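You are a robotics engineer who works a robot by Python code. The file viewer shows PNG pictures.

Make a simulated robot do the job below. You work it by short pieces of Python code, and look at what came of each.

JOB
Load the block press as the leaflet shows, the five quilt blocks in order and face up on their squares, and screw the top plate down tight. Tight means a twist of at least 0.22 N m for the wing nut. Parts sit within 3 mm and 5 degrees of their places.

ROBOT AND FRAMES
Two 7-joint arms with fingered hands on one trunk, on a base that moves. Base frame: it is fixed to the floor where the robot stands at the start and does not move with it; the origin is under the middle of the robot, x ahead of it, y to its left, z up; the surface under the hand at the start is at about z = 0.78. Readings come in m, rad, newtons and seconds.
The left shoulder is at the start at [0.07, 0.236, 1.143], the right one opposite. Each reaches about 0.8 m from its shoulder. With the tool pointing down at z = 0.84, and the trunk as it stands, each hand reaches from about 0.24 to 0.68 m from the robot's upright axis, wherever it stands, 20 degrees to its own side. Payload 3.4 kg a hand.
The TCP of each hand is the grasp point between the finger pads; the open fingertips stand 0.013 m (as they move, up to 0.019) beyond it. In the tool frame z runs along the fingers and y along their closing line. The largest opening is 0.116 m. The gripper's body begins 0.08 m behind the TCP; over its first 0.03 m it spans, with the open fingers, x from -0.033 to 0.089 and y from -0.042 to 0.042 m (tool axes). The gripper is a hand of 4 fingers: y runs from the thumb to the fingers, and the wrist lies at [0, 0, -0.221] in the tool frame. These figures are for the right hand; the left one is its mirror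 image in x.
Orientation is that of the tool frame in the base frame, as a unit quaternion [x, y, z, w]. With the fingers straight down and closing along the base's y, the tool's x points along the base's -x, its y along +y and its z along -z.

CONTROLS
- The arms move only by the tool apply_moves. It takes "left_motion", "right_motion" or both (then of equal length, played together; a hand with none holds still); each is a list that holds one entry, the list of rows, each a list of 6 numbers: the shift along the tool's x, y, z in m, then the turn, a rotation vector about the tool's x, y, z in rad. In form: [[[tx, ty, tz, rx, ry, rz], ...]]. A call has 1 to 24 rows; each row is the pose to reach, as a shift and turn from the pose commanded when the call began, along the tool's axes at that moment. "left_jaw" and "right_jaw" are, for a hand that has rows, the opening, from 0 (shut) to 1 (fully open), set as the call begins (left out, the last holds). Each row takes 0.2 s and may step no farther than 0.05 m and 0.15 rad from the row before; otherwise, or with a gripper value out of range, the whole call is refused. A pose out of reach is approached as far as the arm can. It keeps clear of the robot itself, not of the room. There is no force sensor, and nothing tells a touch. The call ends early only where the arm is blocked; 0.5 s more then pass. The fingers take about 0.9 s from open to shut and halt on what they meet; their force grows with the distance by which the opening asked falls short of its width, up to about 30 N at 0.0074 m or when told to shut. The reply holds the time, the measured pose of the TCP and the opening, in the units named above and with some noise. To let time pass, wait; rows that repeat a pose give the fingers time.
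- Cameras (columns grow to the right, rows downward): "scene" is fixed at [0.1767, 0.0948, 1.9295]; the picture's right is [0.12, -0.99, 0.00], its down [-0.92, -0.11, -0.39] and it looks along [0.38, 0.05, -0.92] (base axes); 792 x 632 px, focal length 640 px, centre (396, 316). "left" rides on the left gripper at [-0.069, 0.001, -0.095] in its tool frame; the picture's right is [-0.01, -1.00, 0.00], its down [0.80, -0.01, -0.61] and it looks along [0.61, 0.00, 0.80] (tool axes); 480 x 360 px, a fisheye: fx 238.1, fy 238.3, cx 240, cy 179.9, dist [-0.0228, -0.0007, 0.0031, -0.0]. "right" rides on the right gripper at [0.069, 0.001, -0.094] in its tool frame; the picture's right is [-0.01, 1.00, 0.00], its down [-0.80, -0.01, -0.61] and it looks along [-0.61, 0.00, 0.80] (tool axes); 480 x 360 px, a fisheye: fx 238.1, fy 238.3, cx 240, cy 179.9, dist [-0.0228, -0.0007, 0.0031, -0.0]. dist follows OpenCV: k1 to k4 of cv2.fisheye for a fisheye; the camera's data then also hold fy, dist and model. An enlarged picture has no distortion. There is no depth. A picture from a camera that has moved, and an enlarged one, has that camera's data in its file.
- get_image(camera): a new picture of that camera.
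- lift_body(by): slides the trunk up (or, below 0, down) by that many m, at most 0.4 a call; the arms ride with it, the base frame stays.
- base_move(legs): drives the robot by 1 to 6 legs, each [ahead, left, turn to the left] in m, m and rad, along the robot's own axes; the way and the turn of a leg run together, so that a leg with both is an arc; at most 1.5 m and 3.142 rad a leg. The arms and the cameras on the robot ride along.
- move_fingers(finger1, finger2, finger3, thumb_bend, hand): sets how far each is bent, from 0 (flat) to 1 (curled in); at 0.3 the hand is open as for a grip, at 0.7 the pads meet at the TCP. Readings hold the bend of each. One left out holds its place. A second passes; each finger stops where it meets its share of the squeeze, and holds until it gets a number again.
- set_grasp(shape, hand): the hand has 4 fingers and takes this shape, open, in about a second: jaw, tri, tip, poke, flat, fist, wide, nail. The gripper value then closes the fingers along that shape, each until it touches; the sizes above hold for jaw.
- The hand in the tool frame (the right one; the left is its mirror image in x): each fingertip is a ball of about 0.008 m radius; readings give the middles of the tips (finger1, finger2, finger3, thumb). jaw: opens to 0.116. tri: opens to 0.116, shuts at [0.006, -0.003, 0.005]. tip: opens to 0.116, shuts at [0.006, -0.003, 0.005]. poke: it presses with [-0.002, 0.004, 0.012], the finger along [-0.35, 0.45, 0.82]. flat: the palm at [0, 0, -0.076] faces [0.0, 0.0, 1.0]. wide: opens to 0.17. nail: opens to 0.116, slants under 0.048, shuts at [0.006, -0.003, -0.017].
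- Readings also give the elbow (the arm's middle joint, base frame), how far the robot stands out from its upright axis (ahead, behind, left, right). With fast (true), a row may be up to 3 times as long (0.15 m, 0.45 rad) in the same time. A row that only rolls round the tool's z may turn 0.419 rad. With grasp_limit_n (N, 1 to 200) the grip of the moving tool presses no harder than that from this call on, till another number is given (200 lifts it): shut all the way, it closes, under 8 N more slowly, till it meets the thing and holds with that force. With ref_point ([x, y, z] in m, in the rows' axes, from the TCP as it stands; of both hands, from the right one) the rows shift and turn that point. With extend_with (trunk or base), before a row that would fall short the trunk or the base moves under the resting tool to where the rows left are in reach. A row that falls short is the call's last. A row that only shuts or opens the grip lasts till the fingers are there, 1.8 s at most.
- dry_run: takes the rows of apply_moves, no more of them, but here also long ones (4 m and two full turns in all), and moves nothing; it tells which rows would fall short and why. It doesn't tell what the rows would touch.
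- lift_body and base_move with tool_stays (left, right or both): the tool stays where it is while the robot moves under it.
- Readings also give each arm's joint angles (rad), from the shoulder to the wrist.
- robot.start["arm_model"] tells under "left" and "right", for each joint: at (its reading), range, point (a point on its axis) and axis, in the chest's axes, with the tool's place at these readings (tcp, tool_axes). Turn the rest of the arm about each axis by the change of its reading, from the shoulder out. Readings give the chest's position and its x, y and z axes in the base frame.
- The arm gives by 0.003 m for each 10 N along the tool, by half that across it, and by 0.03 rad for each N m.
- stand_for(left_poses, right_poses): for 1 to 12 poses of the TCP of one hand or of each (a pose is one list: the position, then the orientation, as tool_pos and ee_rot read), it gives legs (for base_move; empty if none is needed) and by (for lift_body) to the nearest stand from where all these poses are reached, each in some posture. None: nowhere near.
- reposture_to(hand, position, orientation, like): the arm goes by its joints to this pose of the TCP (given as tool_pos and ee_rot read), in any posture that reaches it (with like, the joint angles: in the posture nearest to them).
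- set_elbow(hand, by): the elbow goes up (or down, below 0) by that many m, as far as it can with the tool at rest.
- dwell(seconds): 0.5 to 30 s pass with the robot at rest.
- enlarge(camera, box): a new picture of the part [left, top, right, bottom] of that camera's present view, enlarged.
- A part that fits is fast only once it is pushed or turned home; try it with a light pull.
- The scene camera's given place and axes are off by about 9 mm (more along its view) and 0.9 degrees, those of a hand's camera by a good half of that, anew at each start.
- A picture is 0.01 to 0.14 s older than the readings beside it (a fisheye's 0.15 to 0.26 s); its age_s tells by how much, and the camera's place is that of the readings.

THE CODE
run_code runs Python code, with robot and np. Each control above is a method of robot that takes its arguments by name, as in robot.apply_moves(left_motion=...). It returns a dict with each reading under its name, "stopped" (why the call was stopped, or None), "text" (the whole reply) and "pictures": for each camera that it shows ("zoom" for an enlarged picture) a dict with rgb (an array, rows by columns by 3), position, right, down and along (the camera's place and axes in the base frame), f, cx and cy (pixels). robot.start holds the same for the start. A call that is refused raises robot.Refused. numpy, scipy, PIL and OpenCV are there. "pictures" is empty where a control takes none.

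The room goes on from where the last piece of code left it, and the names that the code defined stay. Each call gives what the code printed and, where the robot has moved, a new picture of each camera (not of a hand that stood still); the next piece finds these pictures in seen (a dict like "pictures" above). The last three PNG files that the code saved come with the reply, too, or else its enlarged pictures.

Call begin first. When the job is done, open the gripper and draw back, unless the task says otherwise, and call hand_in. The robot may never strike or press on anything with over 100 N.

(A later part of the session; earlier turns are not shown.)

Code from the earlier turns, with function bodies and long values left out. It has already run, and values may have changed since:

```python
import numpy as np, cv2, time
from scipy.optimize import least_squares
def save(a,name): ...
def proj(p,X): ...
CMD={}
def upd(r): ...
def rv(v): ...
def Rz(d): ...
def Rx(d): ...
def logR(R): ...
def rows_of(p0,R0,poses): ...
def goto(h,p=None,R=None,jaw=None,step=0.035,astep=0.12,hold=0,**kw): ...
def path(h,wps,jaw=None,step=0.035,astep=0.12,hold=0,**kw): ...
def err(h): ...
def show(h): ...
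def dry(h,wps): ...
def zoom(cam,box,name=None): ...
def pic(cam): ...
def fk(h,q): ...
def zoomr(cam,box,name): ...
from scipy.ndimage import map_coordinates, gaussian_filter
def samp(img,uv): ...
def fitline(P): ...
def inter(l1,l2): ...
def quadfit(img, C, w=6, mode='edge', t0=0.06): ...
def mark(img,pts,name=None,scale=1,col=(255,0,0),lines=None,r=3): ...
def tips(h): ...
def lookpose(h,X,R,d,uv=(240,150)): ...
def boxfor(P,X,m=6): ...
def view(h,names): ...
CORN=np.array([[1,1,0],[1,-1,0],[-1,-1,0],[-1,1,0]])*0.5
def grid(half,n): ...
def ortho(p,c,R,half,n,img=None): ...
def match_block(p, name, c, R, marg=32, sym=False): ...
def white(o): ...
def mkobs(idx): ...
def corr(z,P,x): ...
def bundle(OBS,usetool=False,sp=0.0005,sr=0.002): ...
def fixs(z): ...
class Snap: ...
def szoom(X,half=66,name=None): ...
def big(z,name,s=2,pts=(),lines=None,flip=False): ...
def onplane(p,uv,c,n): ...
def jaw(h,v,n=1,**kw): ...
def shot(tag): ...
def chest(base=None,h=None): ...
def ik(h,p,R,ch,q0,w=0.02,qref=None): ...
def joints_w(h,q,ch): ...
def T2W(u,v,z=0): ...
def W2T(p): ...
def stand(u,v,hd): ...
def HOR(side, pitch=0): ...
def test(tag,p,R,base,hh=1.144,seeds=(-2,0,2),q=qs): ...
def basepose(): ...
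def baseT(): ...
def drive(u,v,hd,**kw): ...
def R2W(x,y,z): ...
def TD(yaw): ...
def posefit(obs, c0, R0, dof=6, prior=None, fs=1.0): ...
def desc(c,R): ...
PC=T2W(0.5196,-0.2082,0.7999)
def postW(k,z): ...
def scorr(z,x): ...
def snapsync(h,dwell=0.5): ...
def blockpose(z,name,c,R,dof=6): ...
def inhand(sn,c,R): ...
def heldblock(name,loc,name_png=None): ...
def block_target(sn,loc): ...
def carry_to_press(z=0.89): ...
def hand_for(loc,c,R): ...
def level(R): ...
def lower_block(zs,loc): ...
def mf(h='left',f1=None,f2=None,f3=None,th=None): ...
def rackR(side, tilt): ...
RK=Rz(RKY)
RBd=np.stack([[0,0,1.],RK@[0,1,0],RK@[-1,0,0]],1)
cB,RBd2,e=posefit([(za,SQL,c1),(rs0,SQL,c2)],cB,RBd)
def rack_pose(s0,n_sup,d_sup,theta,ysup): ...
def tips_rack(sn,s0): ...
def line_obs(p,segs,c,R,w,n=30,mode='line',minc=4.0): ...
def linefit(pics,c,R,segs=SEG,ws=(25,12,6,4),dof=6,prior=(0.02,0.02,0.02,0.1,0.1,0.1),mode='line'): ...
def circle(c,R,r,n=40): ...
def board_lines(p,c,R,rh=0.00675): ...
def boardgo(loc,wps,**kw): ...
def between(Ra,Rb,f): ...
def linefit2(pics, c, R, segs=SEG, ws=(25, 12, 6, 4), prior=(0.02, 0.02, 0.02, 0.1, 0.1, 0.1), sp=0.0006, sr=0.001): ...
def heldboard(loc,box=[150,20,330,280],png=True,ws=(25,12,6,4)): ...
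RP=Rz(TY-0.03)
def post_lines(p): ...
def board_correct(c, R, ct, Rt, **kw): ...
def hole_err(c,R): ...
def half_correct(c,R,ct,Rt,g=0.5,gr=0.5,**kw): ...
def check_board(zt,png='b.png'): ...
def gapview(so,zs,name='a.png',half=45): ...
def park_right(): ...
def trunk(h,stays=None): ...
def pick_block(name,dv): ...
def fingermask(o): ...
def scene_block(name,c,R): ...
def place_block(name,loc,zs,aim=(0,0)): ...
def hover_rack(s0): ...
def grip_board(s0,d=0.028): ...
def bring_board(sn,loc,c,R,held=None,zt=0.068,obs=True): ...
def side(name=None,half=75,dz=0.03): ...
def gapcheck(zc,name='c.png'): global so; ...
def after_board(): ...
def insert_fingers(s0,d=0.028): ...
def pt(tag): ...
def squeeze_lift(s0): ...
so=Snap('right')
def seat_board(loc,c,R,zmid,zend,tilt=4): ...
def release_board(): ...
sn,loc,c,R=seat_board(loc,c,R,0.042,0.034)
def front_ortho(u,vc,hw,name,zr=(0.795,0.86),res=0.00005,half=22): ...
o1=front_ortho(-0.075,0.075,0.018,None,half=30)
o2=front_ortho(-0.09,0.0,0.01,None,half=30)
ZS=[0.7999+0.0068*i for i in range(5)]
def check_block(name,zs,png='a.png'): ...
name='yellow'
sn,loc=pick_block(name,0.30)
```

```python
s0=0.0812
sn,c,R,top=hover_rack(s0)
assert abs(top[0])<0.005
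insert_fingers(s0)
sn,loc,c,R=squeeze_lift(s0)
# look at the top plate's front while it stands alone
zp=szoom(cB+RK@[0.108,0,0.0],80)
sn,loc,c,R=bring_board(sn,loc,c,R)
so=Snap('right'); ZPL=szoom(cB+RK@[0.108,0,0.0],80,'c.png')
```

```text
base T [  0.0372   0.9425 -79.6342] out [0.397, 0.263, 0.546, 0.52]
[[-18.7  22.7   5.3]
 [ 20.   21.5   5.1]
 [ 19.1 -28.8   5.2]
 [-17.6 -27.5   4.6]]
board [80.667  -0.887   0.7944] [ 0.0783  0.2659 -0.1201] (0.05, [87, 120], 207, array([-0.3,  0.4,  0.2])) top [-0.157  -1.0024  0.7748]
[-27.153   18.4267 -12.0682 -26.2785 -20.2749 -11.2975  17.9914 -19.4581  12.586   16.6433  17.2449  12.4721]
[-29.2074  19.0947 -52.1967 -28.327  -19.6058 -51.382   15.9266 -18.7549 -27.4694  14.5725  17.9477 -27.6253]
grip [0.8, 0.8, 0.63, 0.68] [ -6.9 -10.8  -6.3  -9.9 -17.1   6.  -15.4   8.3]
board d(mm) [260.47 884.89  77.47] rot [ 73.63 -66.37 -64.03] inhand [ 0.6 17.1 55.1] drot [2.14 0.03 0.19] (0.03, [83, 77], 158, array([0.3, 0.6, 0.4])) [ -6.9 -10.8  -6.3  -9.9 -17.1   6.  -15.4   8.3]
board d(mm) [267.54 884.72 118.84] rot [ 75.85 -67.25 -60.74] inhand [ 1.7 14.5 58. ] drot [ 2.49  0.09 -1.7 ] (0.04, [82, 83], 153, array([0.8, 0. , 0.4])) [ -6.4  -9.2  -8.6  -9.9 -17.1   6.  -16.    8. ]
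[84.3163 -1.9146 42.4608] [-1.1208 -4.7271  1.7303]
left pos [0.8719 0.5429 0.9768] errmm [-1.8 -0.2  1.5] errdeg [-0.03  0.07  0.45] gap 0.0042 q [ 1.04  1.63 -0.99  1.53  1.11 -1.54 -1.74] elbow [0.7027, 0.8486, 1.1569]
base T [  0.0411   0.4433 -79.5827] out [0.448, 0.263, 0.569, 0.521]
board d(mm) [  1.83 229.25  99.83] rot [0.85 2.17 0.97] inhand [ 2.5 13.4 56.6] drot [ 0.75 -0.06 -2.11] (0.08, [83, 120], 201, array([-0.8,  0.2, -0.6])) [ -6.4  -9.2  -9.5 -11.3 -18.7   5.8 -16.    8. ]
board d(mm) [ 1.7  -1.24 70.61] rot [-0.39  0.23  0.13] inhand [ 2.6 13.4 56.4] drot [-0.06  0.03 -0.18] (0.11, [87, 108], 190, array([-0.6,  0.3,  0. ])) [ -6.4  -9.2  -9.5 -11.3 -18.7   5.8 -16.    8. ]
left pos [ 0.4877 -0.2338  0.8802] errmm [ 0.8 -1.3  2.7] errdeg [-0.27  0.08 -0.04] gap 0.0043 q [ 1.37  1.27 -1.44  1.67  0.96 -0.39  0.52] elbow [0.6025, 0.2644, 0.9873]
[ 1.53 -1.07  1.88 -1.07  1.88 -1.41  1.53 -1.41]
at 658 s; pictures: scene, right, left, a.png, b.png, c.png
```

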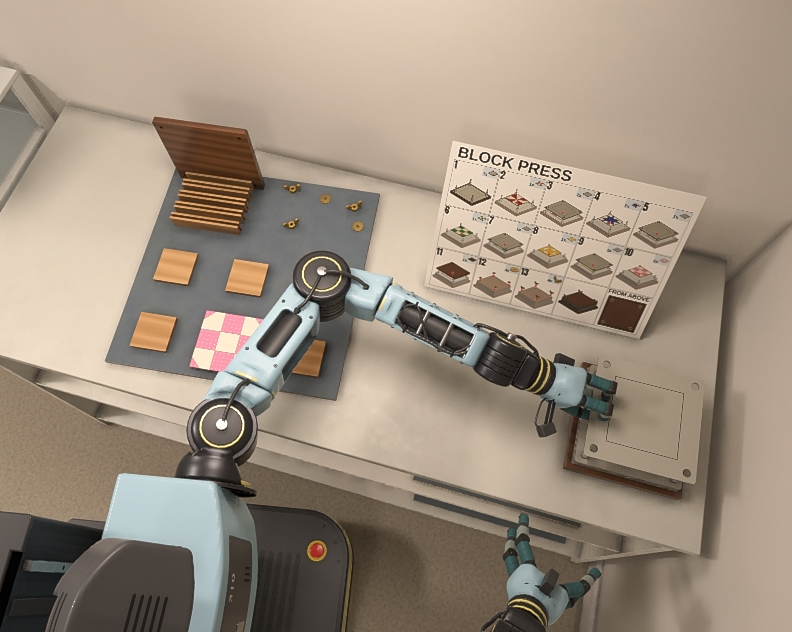

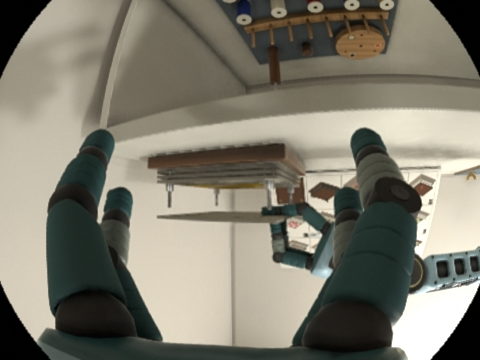

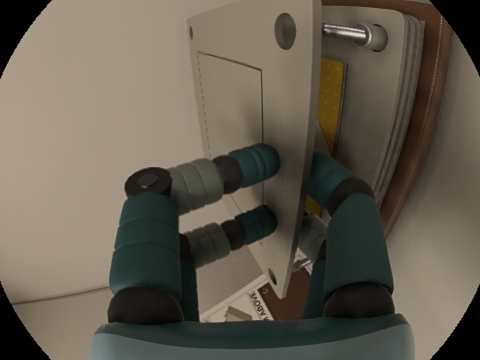

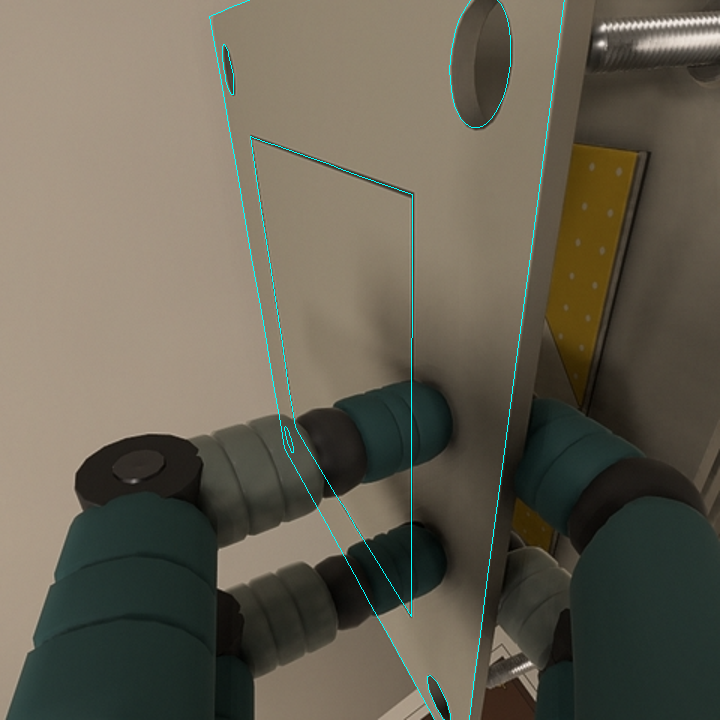

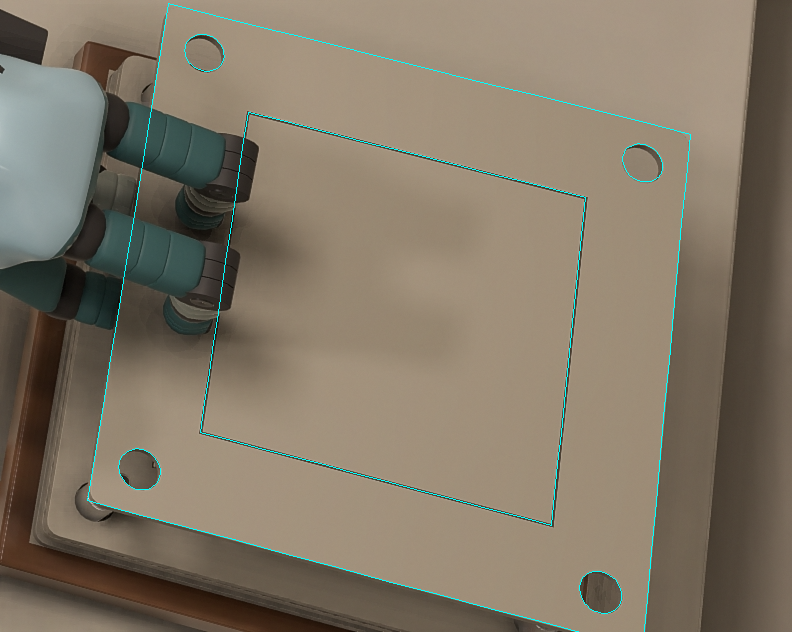

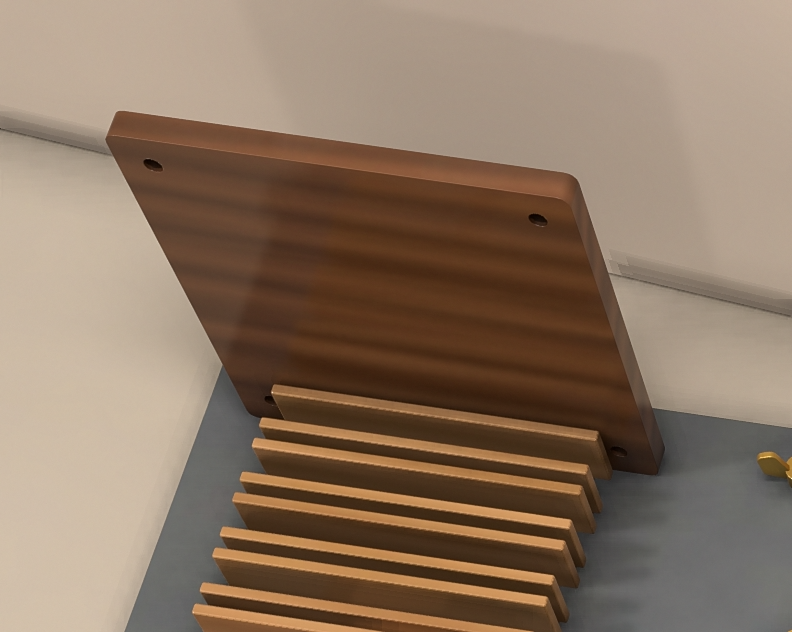

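```python
def seat_board(loc,c,R,zmid,zend,tilt=4):
    Rt=RP@Rx(tilt)@Rz(90); off=T2W(0,-0.0002)
    board_correct(c,R,c+(PC+off+[0,0,c[2]-PC[2]]-c)*0.7,Rt)
    goto('left',CMD['left'][0]+[0,0,PC[2]+zmid-c[2]],step=0.006)
    for i in range(6):
        sn,loc,c,R=heldboard(loc,ws=(10,6,4),png=False); e=hole_err(c,R); print(e.round(2).ravel())
        if np.abs(e[1:3]).max()<0.6 or i==5: break
        half_correct(c,R,PC+off+[0,0,zmid],Rt,hold=1)
    assert np.abs(e[1:3]).max()<1.0
    goto('left',CMD['left'][0]+[0,0,PC[2]+zend-c[2]],step=0.002)
    sn,loc,c,R=heldboard(loc,ws=(15,8,4),png=False); print(hole_err(c,R).round(2).ravel())
    return sn,loc,c,R
sn,loc,c,R=seat_board(loc,c,R,0.047,0.040,tilt=6)
release_board(); check_board(ZS[4])
```

```text
board d(mm) [ 0.76  1.05 46.27] rot [ 6.16  0.06 -0.14] inhand [ 2.8 13.4 56.7] drot [-0.04  0.   -0.12] (0.11, [85, 108], 189, array([-0.2,  0.3,  0.2])) [ -6.4  -9.2  -9.5 -11.3 -18.7   5.8 -15.    8.1]
[0.94 0.44 0.58 1.31 0.58 1.66 0.94 0.79]
board d(mm) [-0.2   0.18 46.46] rot [ 6.17  0.08 -0.14] inhand [ 2.8 13.4 56.8] drot [-0.01 -0.    0.04] (0.09, [85, 109], 189, array([-0.2,  0.3,  0. ])) [ -6.4  -9.2  -9.5 -11.3 -18.7   5.8 -15.    8.1]
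[-0.01 -0.43 -0.38  0.44 -0.38  0.79 -0.01 -0.08]
board d(mm) [ 0.3  -0.47 47.17] rot [5.8  0.03 0.36] inhand [ 2.9 13.4 56.9] drot [-0.01  0.03 -0.03] (0.1, [86, 109], 190, array([-0.4,  0.6, -0. ])) [ -6.4  -9.2  -9.5 -11.3 -18.7   5.8 -15.    8.1]
[-0.16 -0.38  0.77  0.39  0.77 -0.55 -0.16 -1.32]
board d(mm) [-0.36 -0.71 46.79] rot [ 5.93  0.11 -0.14] inhand [ 2.8 13.4 56.7] drot [ 0.02 -0.02  0.01] (0.08, [86, 108], 189, array([-0.4,  0.4, -0. ])) [ -6.4  -9.2  -9.5 -11.3 -18.7   5.8 -15.    8.1]
[-0.17 -1.29 -0.56 -0.49 -0.56 -0.13 -0.17 -0.93]
board d(mm) [-0.35 -0.36 39.71] rot [5.83 0.06 0.06] inhand [ 3.1 13.5 56.9] drot [-0.12  0.16 -0.05] (0.08, [86, 108], 191, array([-0.7,  0.6, -0.5])) [ -6.4  -9.2  -9.5 -11.3 -18.7   5.8 -15.    8.1]
[-0.42 -0.67 -0.28  0.1  -0.28 -0.05 -0.42 -0.83]
open [0.66, 0.67, 0.62, 0.69] [ 15.4   2.5  12.7   3.  -19.6   6.5 -15.9   8.1]
board d(mm) [-0.81 -0.55 27.18] rot [ 0.05 -0.01  0.12] (0.09, [120], 120, array([], dtype=float64))
at 674 s; pictures: scene, left, a.png, b.png
```

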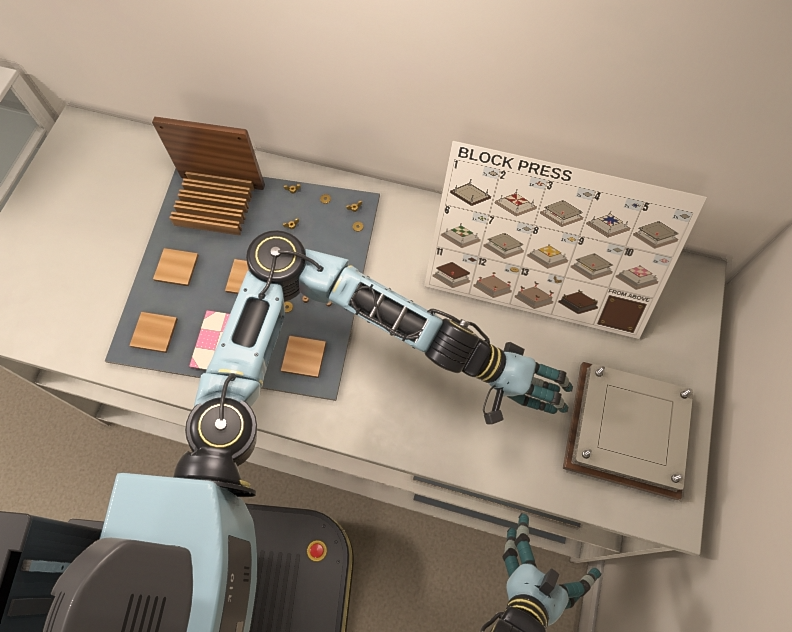

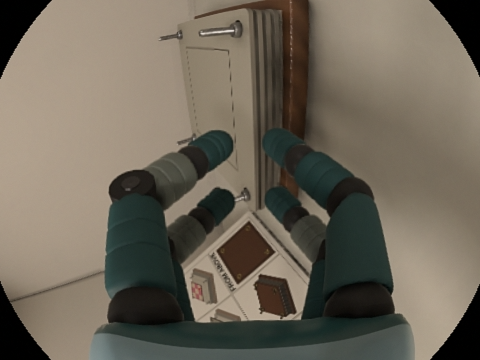

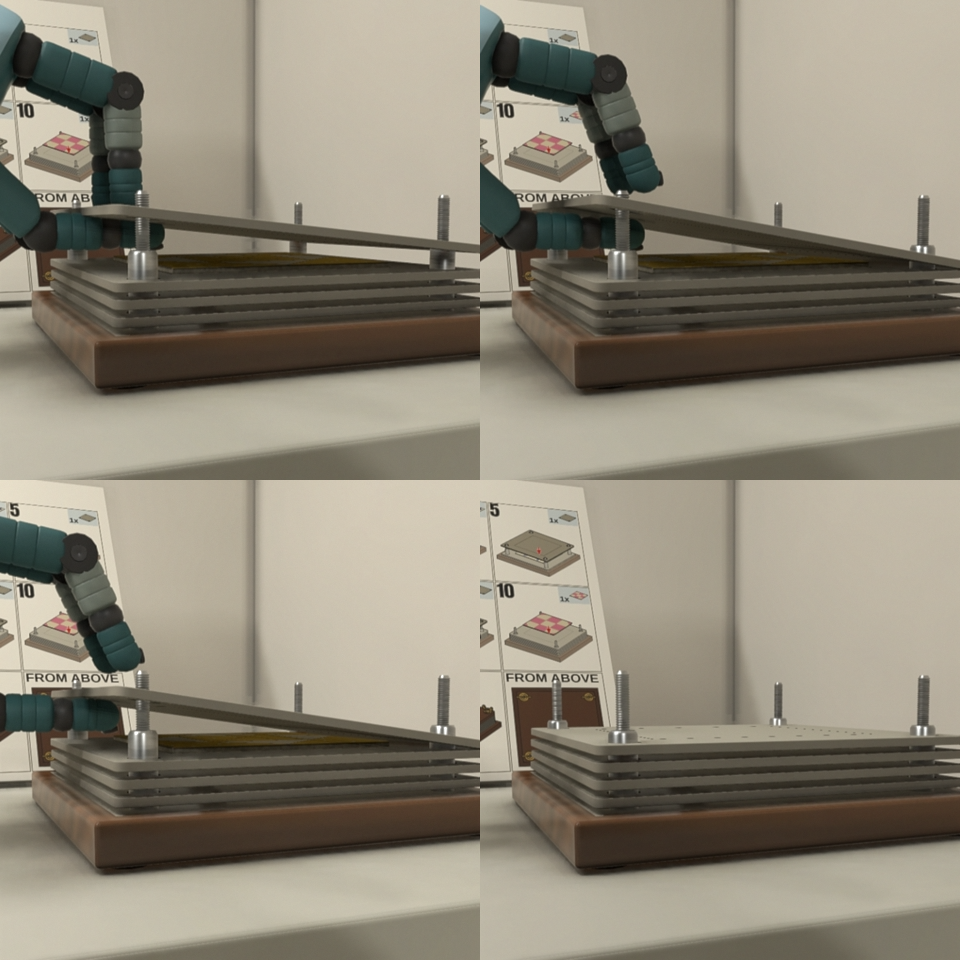

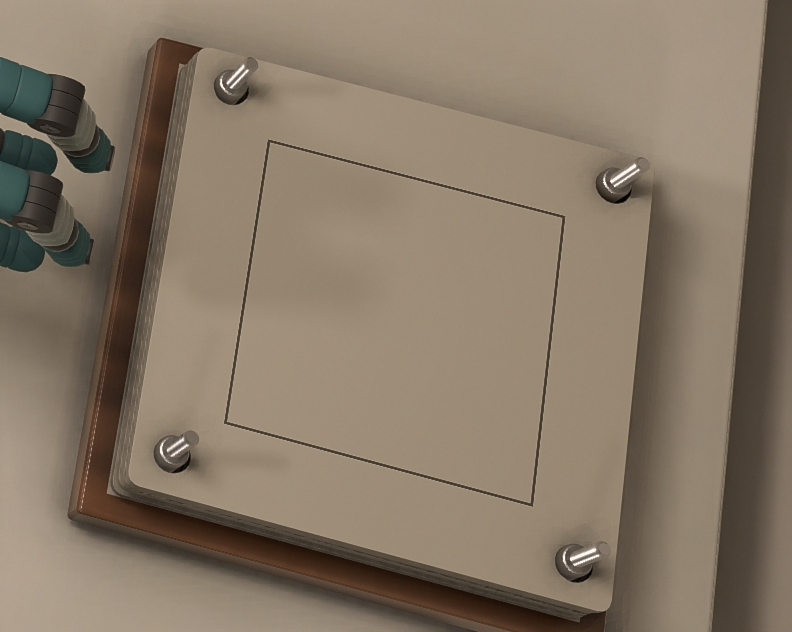

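```python
gapcheck(0.817)
after_board()
name='pink'; sn,loc=pick_block(name,0.30)
assert loc[0][2]<0.0045
place_block(name,loc,ZS[4],aim=(0.0,-0.0003))
```

```text
marks 265 834 posts 193 988
base T [  0.0374   0.8349 -79.5884] out [0.458, 0.263, 0.57, 0.522]
block T [0.4781 0.5357 0.7992] tilt/yaw(deg) [0.19 0.06 5.83] inhand [-1.8474 -0.7724 52.2912] [ 0.2  -0.05 -0.09] 0.975 0.2 16
block T [0.4784 0.5355 0.7988] tilt/yaw(deg) [ 0.22 -0.22  5.79] inhand [ 0.7073 -0.5437  3.9372] [-0.02  0.27  0.02] 0.958 0.17 16
block T [0.4777 0.5359 0.7993] tilt/yaw(deg) [ 0.17 -0.16  5.81] inhand [-0.7493 -0.1895  2.1851] [-0.02 -0.07  0.03] 0.959 0.1 16
block T [0.4775 0.5352 0.803 ] tilt/yaw(deg) [ 0.31 -0.45  6.08] inhand [-0.3679  0.4315  3.0057] [ 0.12  0.32 -0.28] 0.959 0.14 16
0.1104
base T [  0.043    0.2193 -79.703 ] out [0.42, 0.263, 0.572, 0.522]
block T [ 0.521  -0.0423  0.8855] tilt/yaw(deg) [ 0.05 -0.87 -0.05] inhand [-0.1977  0.5704  3.4284] [0.23 0.28 0.02] 0.983 0.1 16
block T [ 0.5195 -0.2082  0.8389] tilt/yaw(deg) [ 0.4  -0.68 -0.15] inhand [-0.1853  0.6458  3.6693] [ 0.05 -0.1   0.05] 0.978 0.11 16
  scene: [ 0.12 -0.22 38.97] 0.15 0.969 0.25 6
pink offset mm [ 0.34  0.   30.  ] yaw 0.07 0.9933148557594711 0.4952612575975784
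at 713 s; pictures: scene, right, left, c.png, a.png
```

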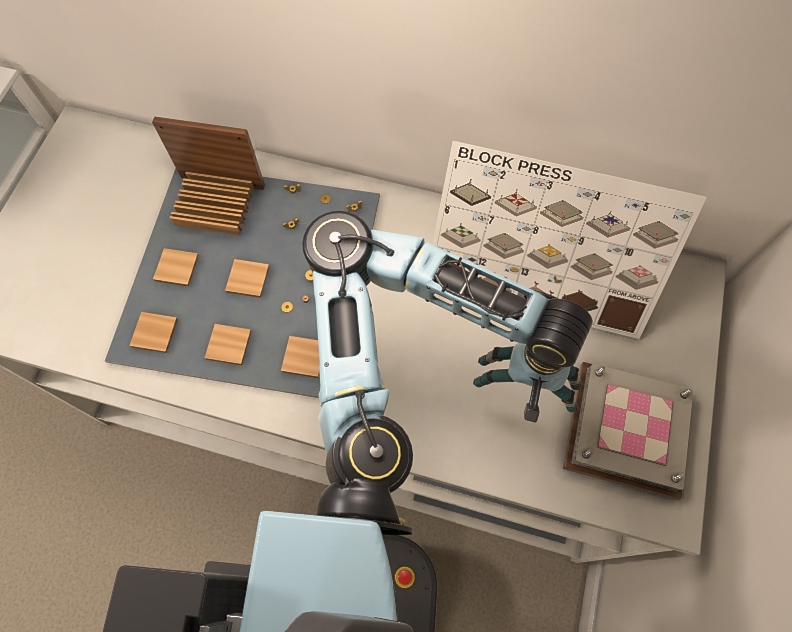

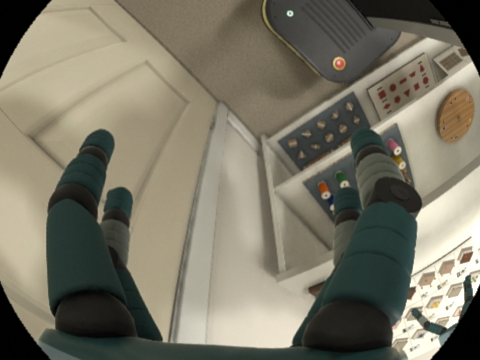

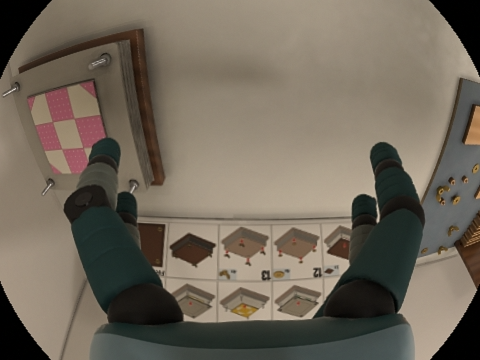

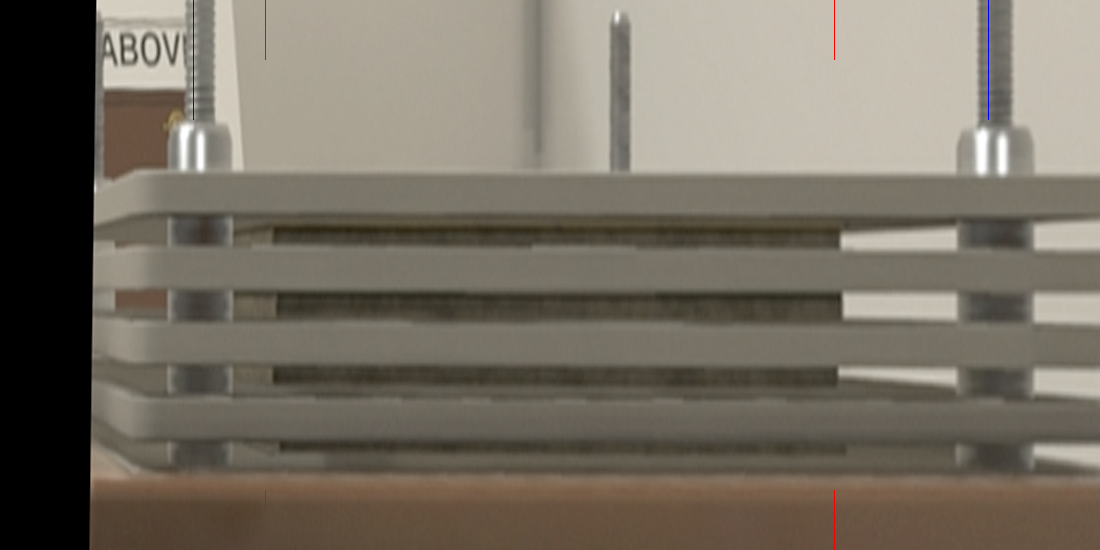

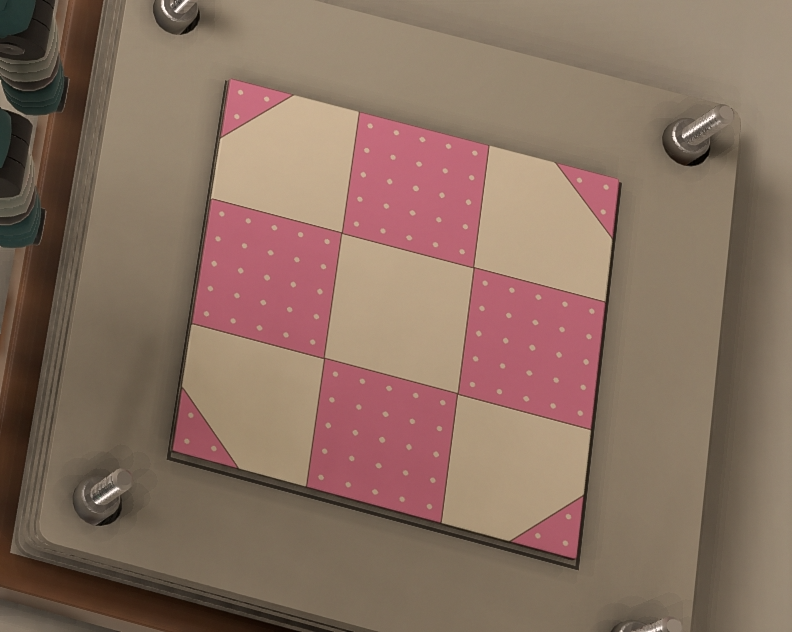

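```python
goto('left',T2W(0.50,0.05,1.0)); upd(robot.set_grasp(shape='jaw',hand='left')); jaw('left',1.0,grasp_limit_n=200)
drive(0.04,0.93,-80)
SP=0.1085; THP=18
wp=[(T2W(0.56,0.72,1.05),TD(135)),rack_pose(SP,0.023,-0.06,THP,0.034)]
print(dry('left',wp)); path('left',wp)
mf(f1=0.55,f2=0.55,f3=0.52,th=0.52); mf(f1=0.55,f2=0.55,f3=0.52,th=0.52)
sn=snapsync('left'); show('left'); print(sn.tips*1000)
zA=sn.zoom([150,0,350,200]); big(zA,'a.png',2)
cP=cB+RK@[SP,0,0.0008]
save(ortho(ZPL,cP,RBd,0.1,1000)[0],'b.png')
```

```text
base T [  0.0369   0.9262 -79.7947] out [0.402, 0.263, 0.552, 0.522]
every row is in reach
left fingertips at the last pose, as now bent (base frame): [[0.839, 0.565, 0.995], [0.837, 0.527, 0.995], [0.963, 0.52, 1.038], [0.964, 0.558, 1.037]]
left pos [0.9003 0.5425 1.0196] errmm [-0.2  0.7  0.4] errdeg [-0.02 -0.07  0.12] gap 0.0487 q [ 1.08  1.52 -0.73  1.2   1.13 -1.74 -2.07] elbow [0.7007, 0.807, 1.1415]
[[-18.5  29.7   4.2]
 [ 18.2  29.5   5.1]
 [ 19.5 -35.2   4.3]
 [-19.  -34.1   4.8]]
at 725 s; pictures: scene, right, left, a.png, b.png
```

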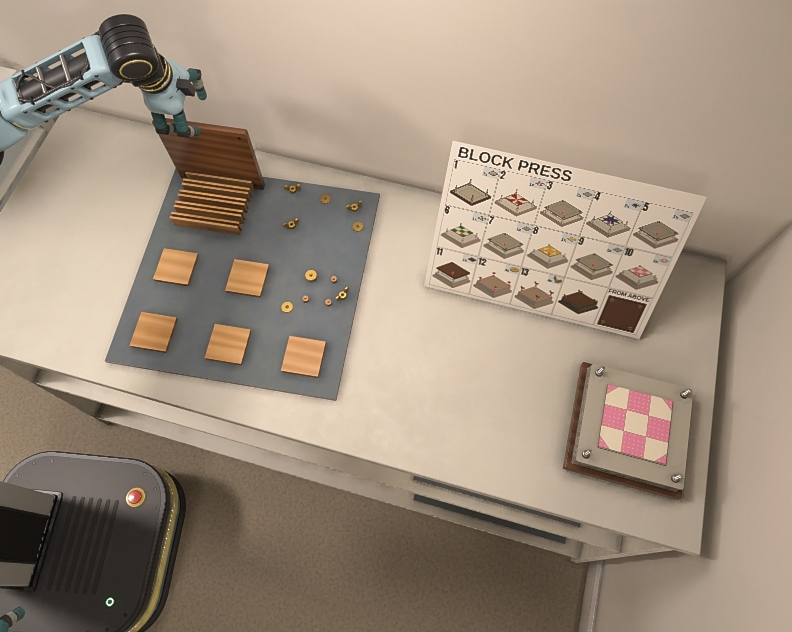

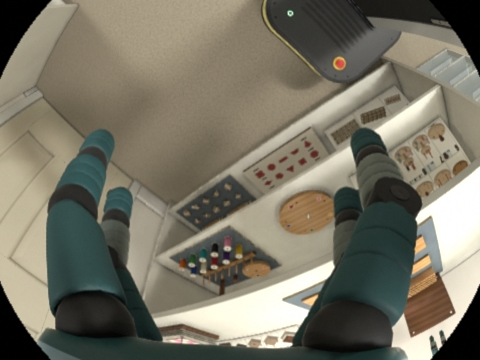

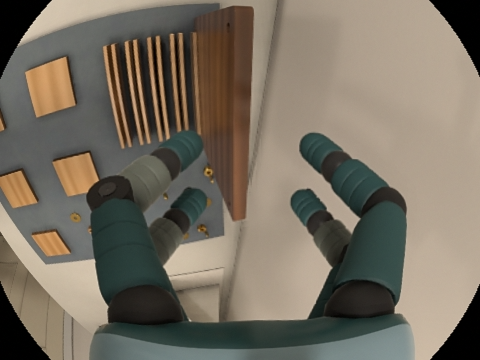

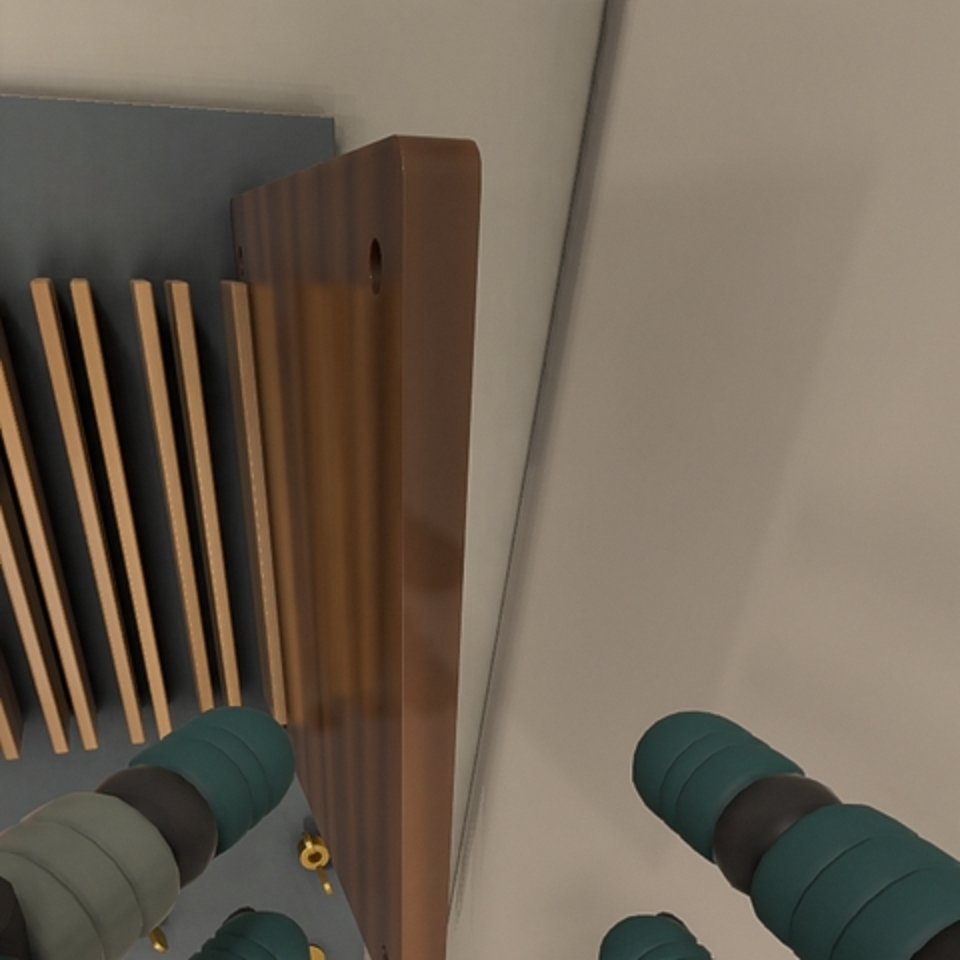

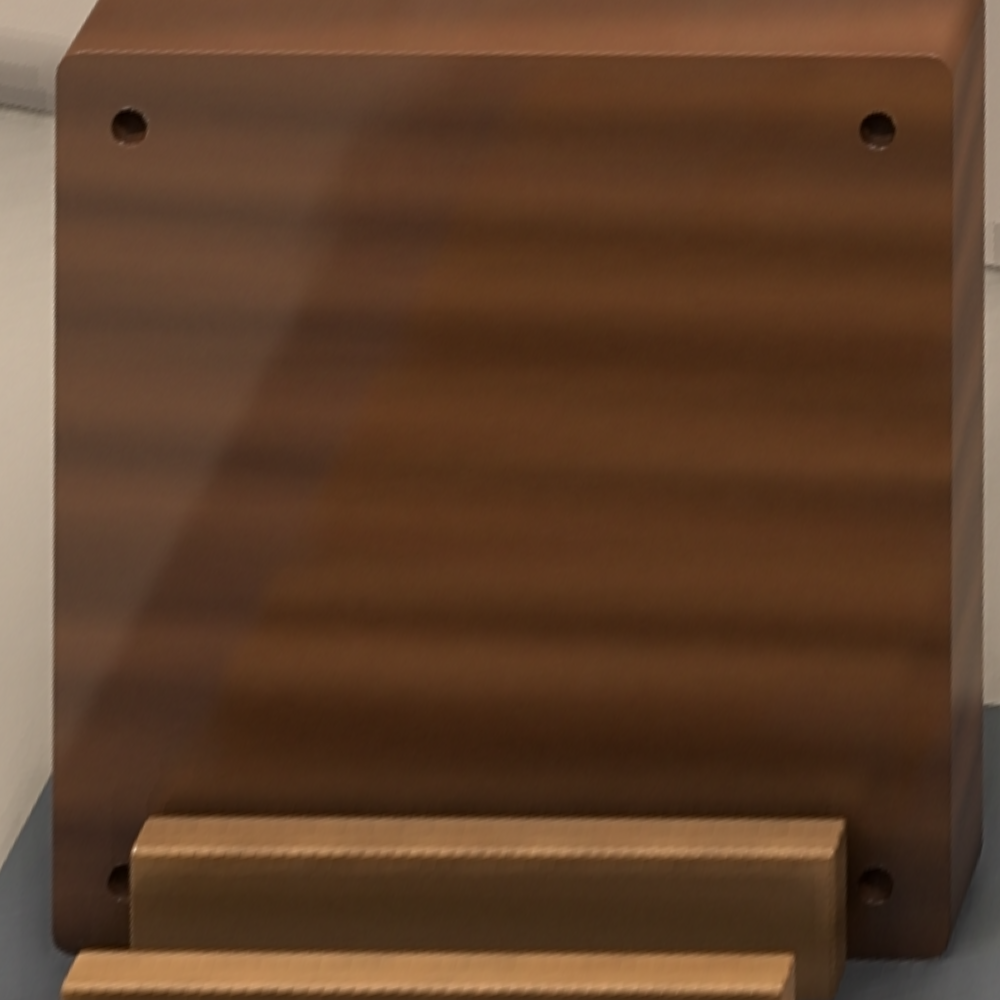

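```python
lib8=r'''
PH=0.0898; PT=0.012; PR=0.0035
def plate_pts(p,c,R,n=24):
    cam=(p['position']-c)@R; P=[];T=[]
    up=cam[2]>0; dn=cam[2]<-PT
    s=np.linspace(-0.92,0.92,n)*PH
    for ax,sg in((0,1),(0,-1),(1,1),(1,-1)):
        sv=cam[ax]*sg>PH
        for zz,vis in((0,up or sv),(-PT,dn or sv)):
            if not vis: continue
            L=np.zeros((n,3)); L[:,ax]=sg*PH; L[:,1-ax]=s; L[:,2]=zz; t=np.zeros((n,3)); t[:,1-ax]=1
            P.append(L);T.append(t)
    if up or dn:
        a=np.linspace(0,2*np.pi,20,endpoint=False)
        for k in CORN:
            cc=k*0.15+[0,0,0 if up else -PT]; d=cam-cc
            if abs(d[2])/np.linalg.norm(d)>0.3:
                P.append(cc+PR*np.c_[np.cos(a),np.sin(a),0*a]); T.append(np.c_[-np.sin(a),np.cos(a),0*a])
    return np.vstack(P),np.vstack(T)
def edge_obs(p,L,T,c,R,w,minc=1.2):
    img=p['rgb']; H,W=img.shape[:2]; s=np.arange(-w-2,w+2.01,0.25)
    q=proj(p,L@R.T+c); t=proj(p,(L+T*0.0002)@R.T+c)-q; t/=np.linalg.norm(t,axis=1,keepdims=True); nn=np.c_[-t[:,1],t[:,0]]
    ok=(q[:,0]>3)&(q[:,0]<W-3)&(q[:,1]>3)&(q[:,1]<H-3)&(((L@R.T+c)-p['position'])@p['along']>0.01)
    L,q,t,nn=L[ok],q[ok],t[ok],nn[ok]
    if len(L)==0: return L,q,nn
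    pr=np.mean([samp(img,q[:,None,:]+t[:,None,:]*k+s[None,:,None]*nn[:,None,:]) for k in(-1,0,1)],0)
    d=np.linalg.norm(gaussian_filter(pr,(0,4,0),order=(0,1,0)),axis=2)*4
    dd=d[:,8:-8]*np.exp(-0.5*(s[8:-8]/w)**2); j=np.argmax(dd,1)+8; i=np.arange(len(j))
    for _ in range(4): j=np.clip(j+(d[i,j+1]>d[i,j]).astype(int)-(d[i,j-1]>d[i,j]).astype(int),2,len(s)-3)
    den=d[i,j-1]-2*d[i,j]+d[i,j+1]; o=np.where(den<0,0.5*(d[i,j-1]-d[i,j+1])/np.minimum(den,-1e-9),0)
    g=(d[i,j]>minc)&(np.abs(s[j])<w)
    return L[g],(q+(s[j]+0.25*np.clip(o,-1,1))[:,None]*nn)[g],nn[g]
def edgefit(pics,c,R,ptsf=plate_pts,ws=(16,10,6,3,2),prior=(0.01,0.01,0.01,0.08,0.08,0.08),sp=0.0007,sr=0.0015):
    c0,R0=c.copy(),R.copy(); gs=sorted({g for p,g in pics if g is not None}); x=np.zeros(6+6*len(gs))
    def pose(x,g):
        cc,RR=c0+x[:3],rv(x[3:6])@R0
        if g is not None:
            y=x[6+6*gs.index(g):][:6]; cc=cc+y[:3]; RR=rv(y[3:])@RR
        return cc,RR
    pr=np.r_[prior,([sp]*3+[sr]*3)*len(gs)]
    for w in ws:
        O=[]
        for p,g in pics:
            cc,RR=pose(x,g); ob=edge_obs(p,*ptsf(p,cc,RR),cc,RR,w)
            if len(ob[0])>3: O.append((p,g)+ob)
        fs=max(0.5,w/6)
        def raw(x):
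            r=[]
            for p,g,L,uv,nn in O:
                cc,RR=pose(x,g); r.append(((proj(p,L@RR.T+cc)-uv)*nn).sum(1))
            return np.concatenate(r)
        def f(x):
            r=raw(x); return np.r_[np.sign(r)*fs*np.sqrt(np.log1p((r/fs)**2)),x/pr*1.5]
        x=least_squares(f,x,x_scale=0.001).x
    r=raw(x)
    return pose(x,None),[pose(x,g) for g in gs],(float(np.median(np.abs(r)).round(2)),[len(o[2]) for o in O],int((np.abs(r)<1).sum()),(x[6:9]*1000).round(1))
def plate_lines(p,c,R):
    L=[]
    for zz in(0,-PT):
        K=CORN*2*PH+[0,0,zz]; L+=[proj(p,np.linspace(K[i],K[(i+1)%4],12)@R.T+c) for i in range(4)]
    zz=0 if ((p['position']-c)@R)[2]>0 else -PT
    L+=[proj(p,circle(c+R@(k*0.15+[0,0,zz]),R,PR)) for k in CORN]
    return L
'''
open('lib8.py','w').write(lib8); exec(lib8)
(c,R),hp,info=edgefit([(zA,0),(ZPL,None)],cP,RBd); print((c-cB)@RK*1000,np.degrees(logR(R@RBd.T)),info)
big(zA,'a.png',2,lines=plate_lines(zA,*hp[0])); big(ZPL,'b.png',1.5,lines=plate_lines(ZPL,c,R))
```

```text
[108.4579  -0.5122  -0.1469] [ 0.0898  0.0517 -0.1182] (0.26, [100, 212], 289, array([-0.3,  0.1, -0.1]))
at 725 s; pictures: a.png, b.png
```

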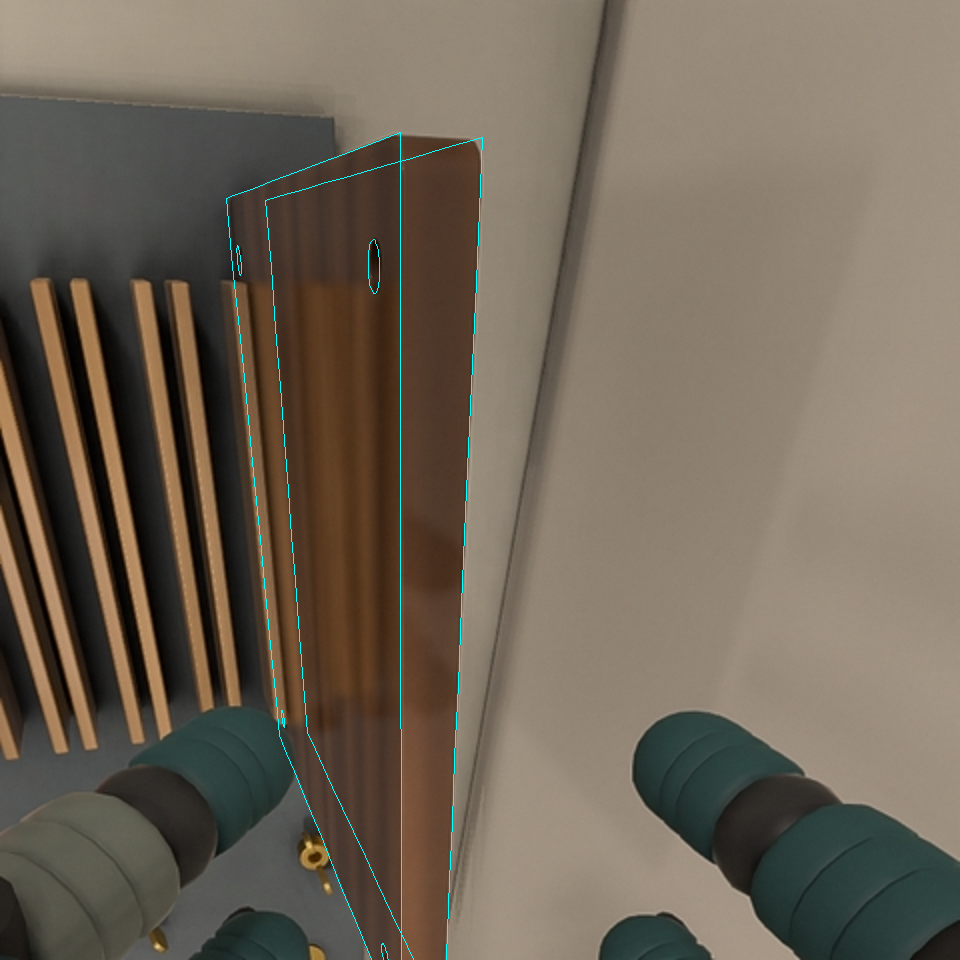

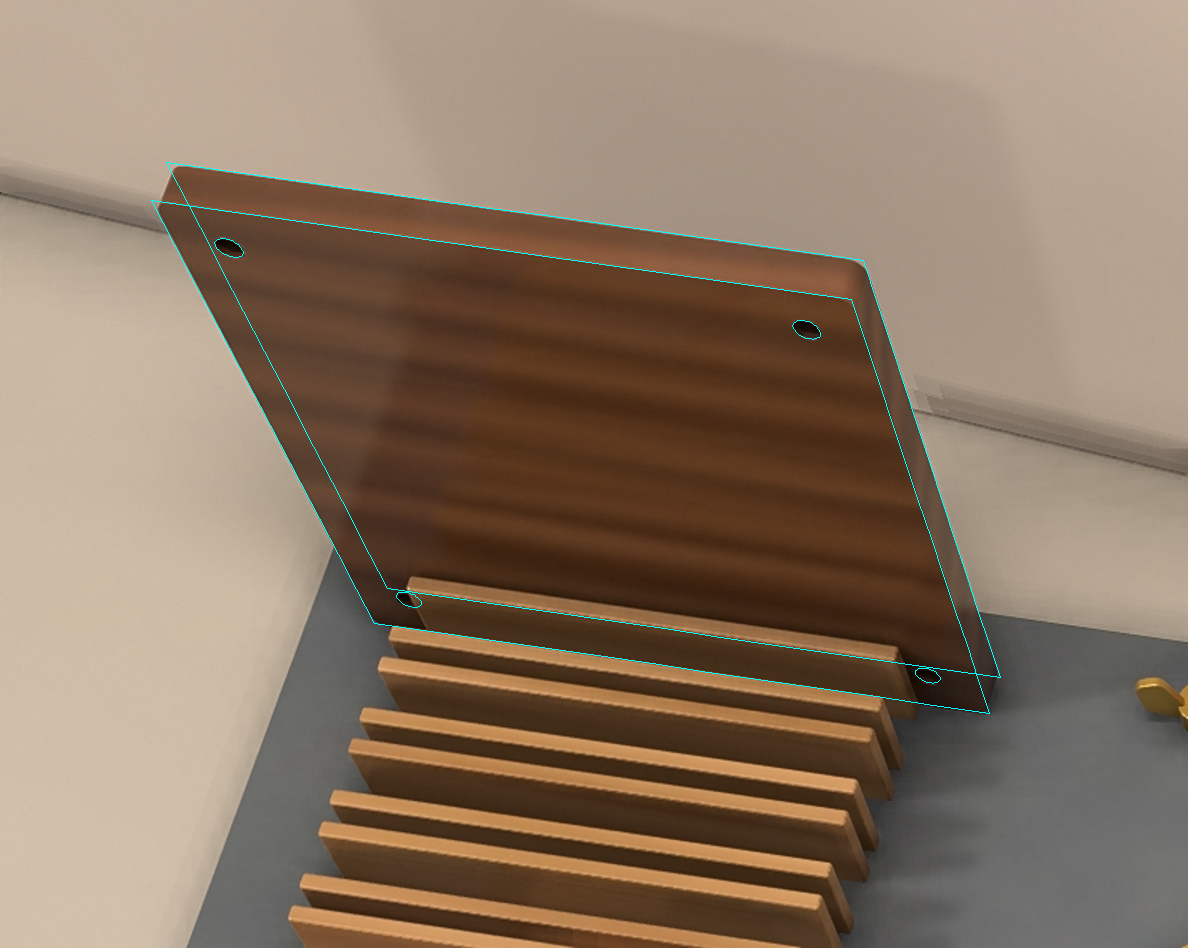

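```python
def heldplate(loc,png=True,ws=(16,10,6,3,2),extra=None,prior=(0.01,0.01,0.01,0.08,0.08,0.08)):
    sn=Snap('left'); c=sn.pt+sn.Rt@loc[0]; R=sn.Rt@loc[1]
    ps=[(sn.zoom([150,0,360,300]),0),(szoom(c,84),None)]+(extra or [])
    (c,R),hp,info=edgefit(ps,c,R,ws=ws,prior=prior); l=inhand(sn,*hp[0])
    print('plate d(mm)',(W2T(c-PC)*1000).round(2),'rot',np.degrees(logR(RP.T@R@Rz(-90))).round(2),'inhand',(l[0]*1000).round(1),'drot',np.degrees(logR(l[1]@loc[1].T)).round(2),info,(sn.tips[:,1:]*1000).ravel())
    if png:
        big(ps[0][0],'a.png',1.5,lines=plate_lines(ps[0][0],*hp[0])); big(ps[1][0],'b.png',1,lines=plate_lines(ps[1][0],c,R))
    return sn,l,c,R
cP=c.copy(); RPl=R.copy()
path('left',[rack_pose(SP,0.0234,-0.012,THP,0.0346),rack_pose(SP,0.0234,0.027,THP,0.0346)],step=0.008)
sn=Snap('left'); print(tips_rack(sn,SP).ravel())
mf(f1=0.83,f2=0.83); pt('curl'); mf(f3=0.68,th=0.68); pt('squeeze')
sn=Snap('left'); loc=inhand(sn,cP,RPl)
sn,loc,c,R=heldplate(loc,png=False); print((c-cP)@RK*1000,np.degrees(logR(R@RBd.T)))
goto('left',CMD['left'][0]+[0,0,0.012],step=0.004)
for i in range(2):
    sn,loc,c,R=heldplate(loc); print((c-cP)@RK*1000,np.degrees(logR(R@RBd.T)),tips_rack(sn,SP).ravel()); upd(robot.dwell(seconds=4))
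```

```text
[-38.187   18.3187 -45.9825 -37.6692 -18.3801 -46.7989  23.5714 -19.6139 -25.9067  22.6316  18.8855 -26.6996]
curl [0.82, 0.82, 0.52, 0.52] [-10.  -11.5 -10.  -10.8 -35.2   4.3 -34.1   4.8]
squeeze [0.81, 0.81, 0.56, 0.64] [ -7.5  -9.   -8.6  -9.8 -27.5   8.6 -26.1   9.7]
plate d(mm) [290.51 888.31  76.63] rot [ 72.29 -65.   -64.68] inhand [ 0.6  8.7 60. ] drot [ 0.37  0.06 -0.15] (0.34, [134, 193], 293, array([ 0.4, -0.5,  0.1])) [ -7.8 -10.9  -8.6  -9.8 -27.5   8.6 -26.1   9.7]
[-0.9136 -0.2315  0.3948] [ 0.0041 -0.3044  0.0247]
plate d(mm) [290.61 888.04  83.92] rot [ 71.73 -64.82 -64.28] inhand [ 1.2  9.1 60.4] drot [-0.1   0.41 -0.37] (0.33, [133, 185], 280, array([-0.4,  0.1, -0.1])) [ -6.7  -9.5  -8.6  -9.8 -27.5   8.6 -25.    8.7]
[-0.8457 -0.5122  7.6867] [-0.4972  0.1096  0.266 ] [ -7.835   18.9344 -11.1851  -6.2633 -18.573  -10.3628  17.4012 -18.2472 -22.0167  15.1948  18.6626 -22.8352]
plate d(mm) [290.58 887.97  84.02] rot [ 71.8  -64.84 -64.28] inhand [ 1.2  9.1 60.4] drot [ 0.04 -0.03 -0.02] (0.33, [132, 191], 278, array([-0.4,  0.2, -0.1])) [ -6.7  -9.5  -8.6  -9.8 -27.5   8.6 -25.    8.7]
[-0.8832 -0.5802  7.7807] [-0.466   0.0518  0.2696] [ -7.9338  18.8757 -11.0846  -6.3831 -18.6327 -10.2698  17.2841 -18.3176 -21.9188  15.0983  18.5936 -22.73  ]
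at 742 s; pictures: scene, left, a.png, b.png
```

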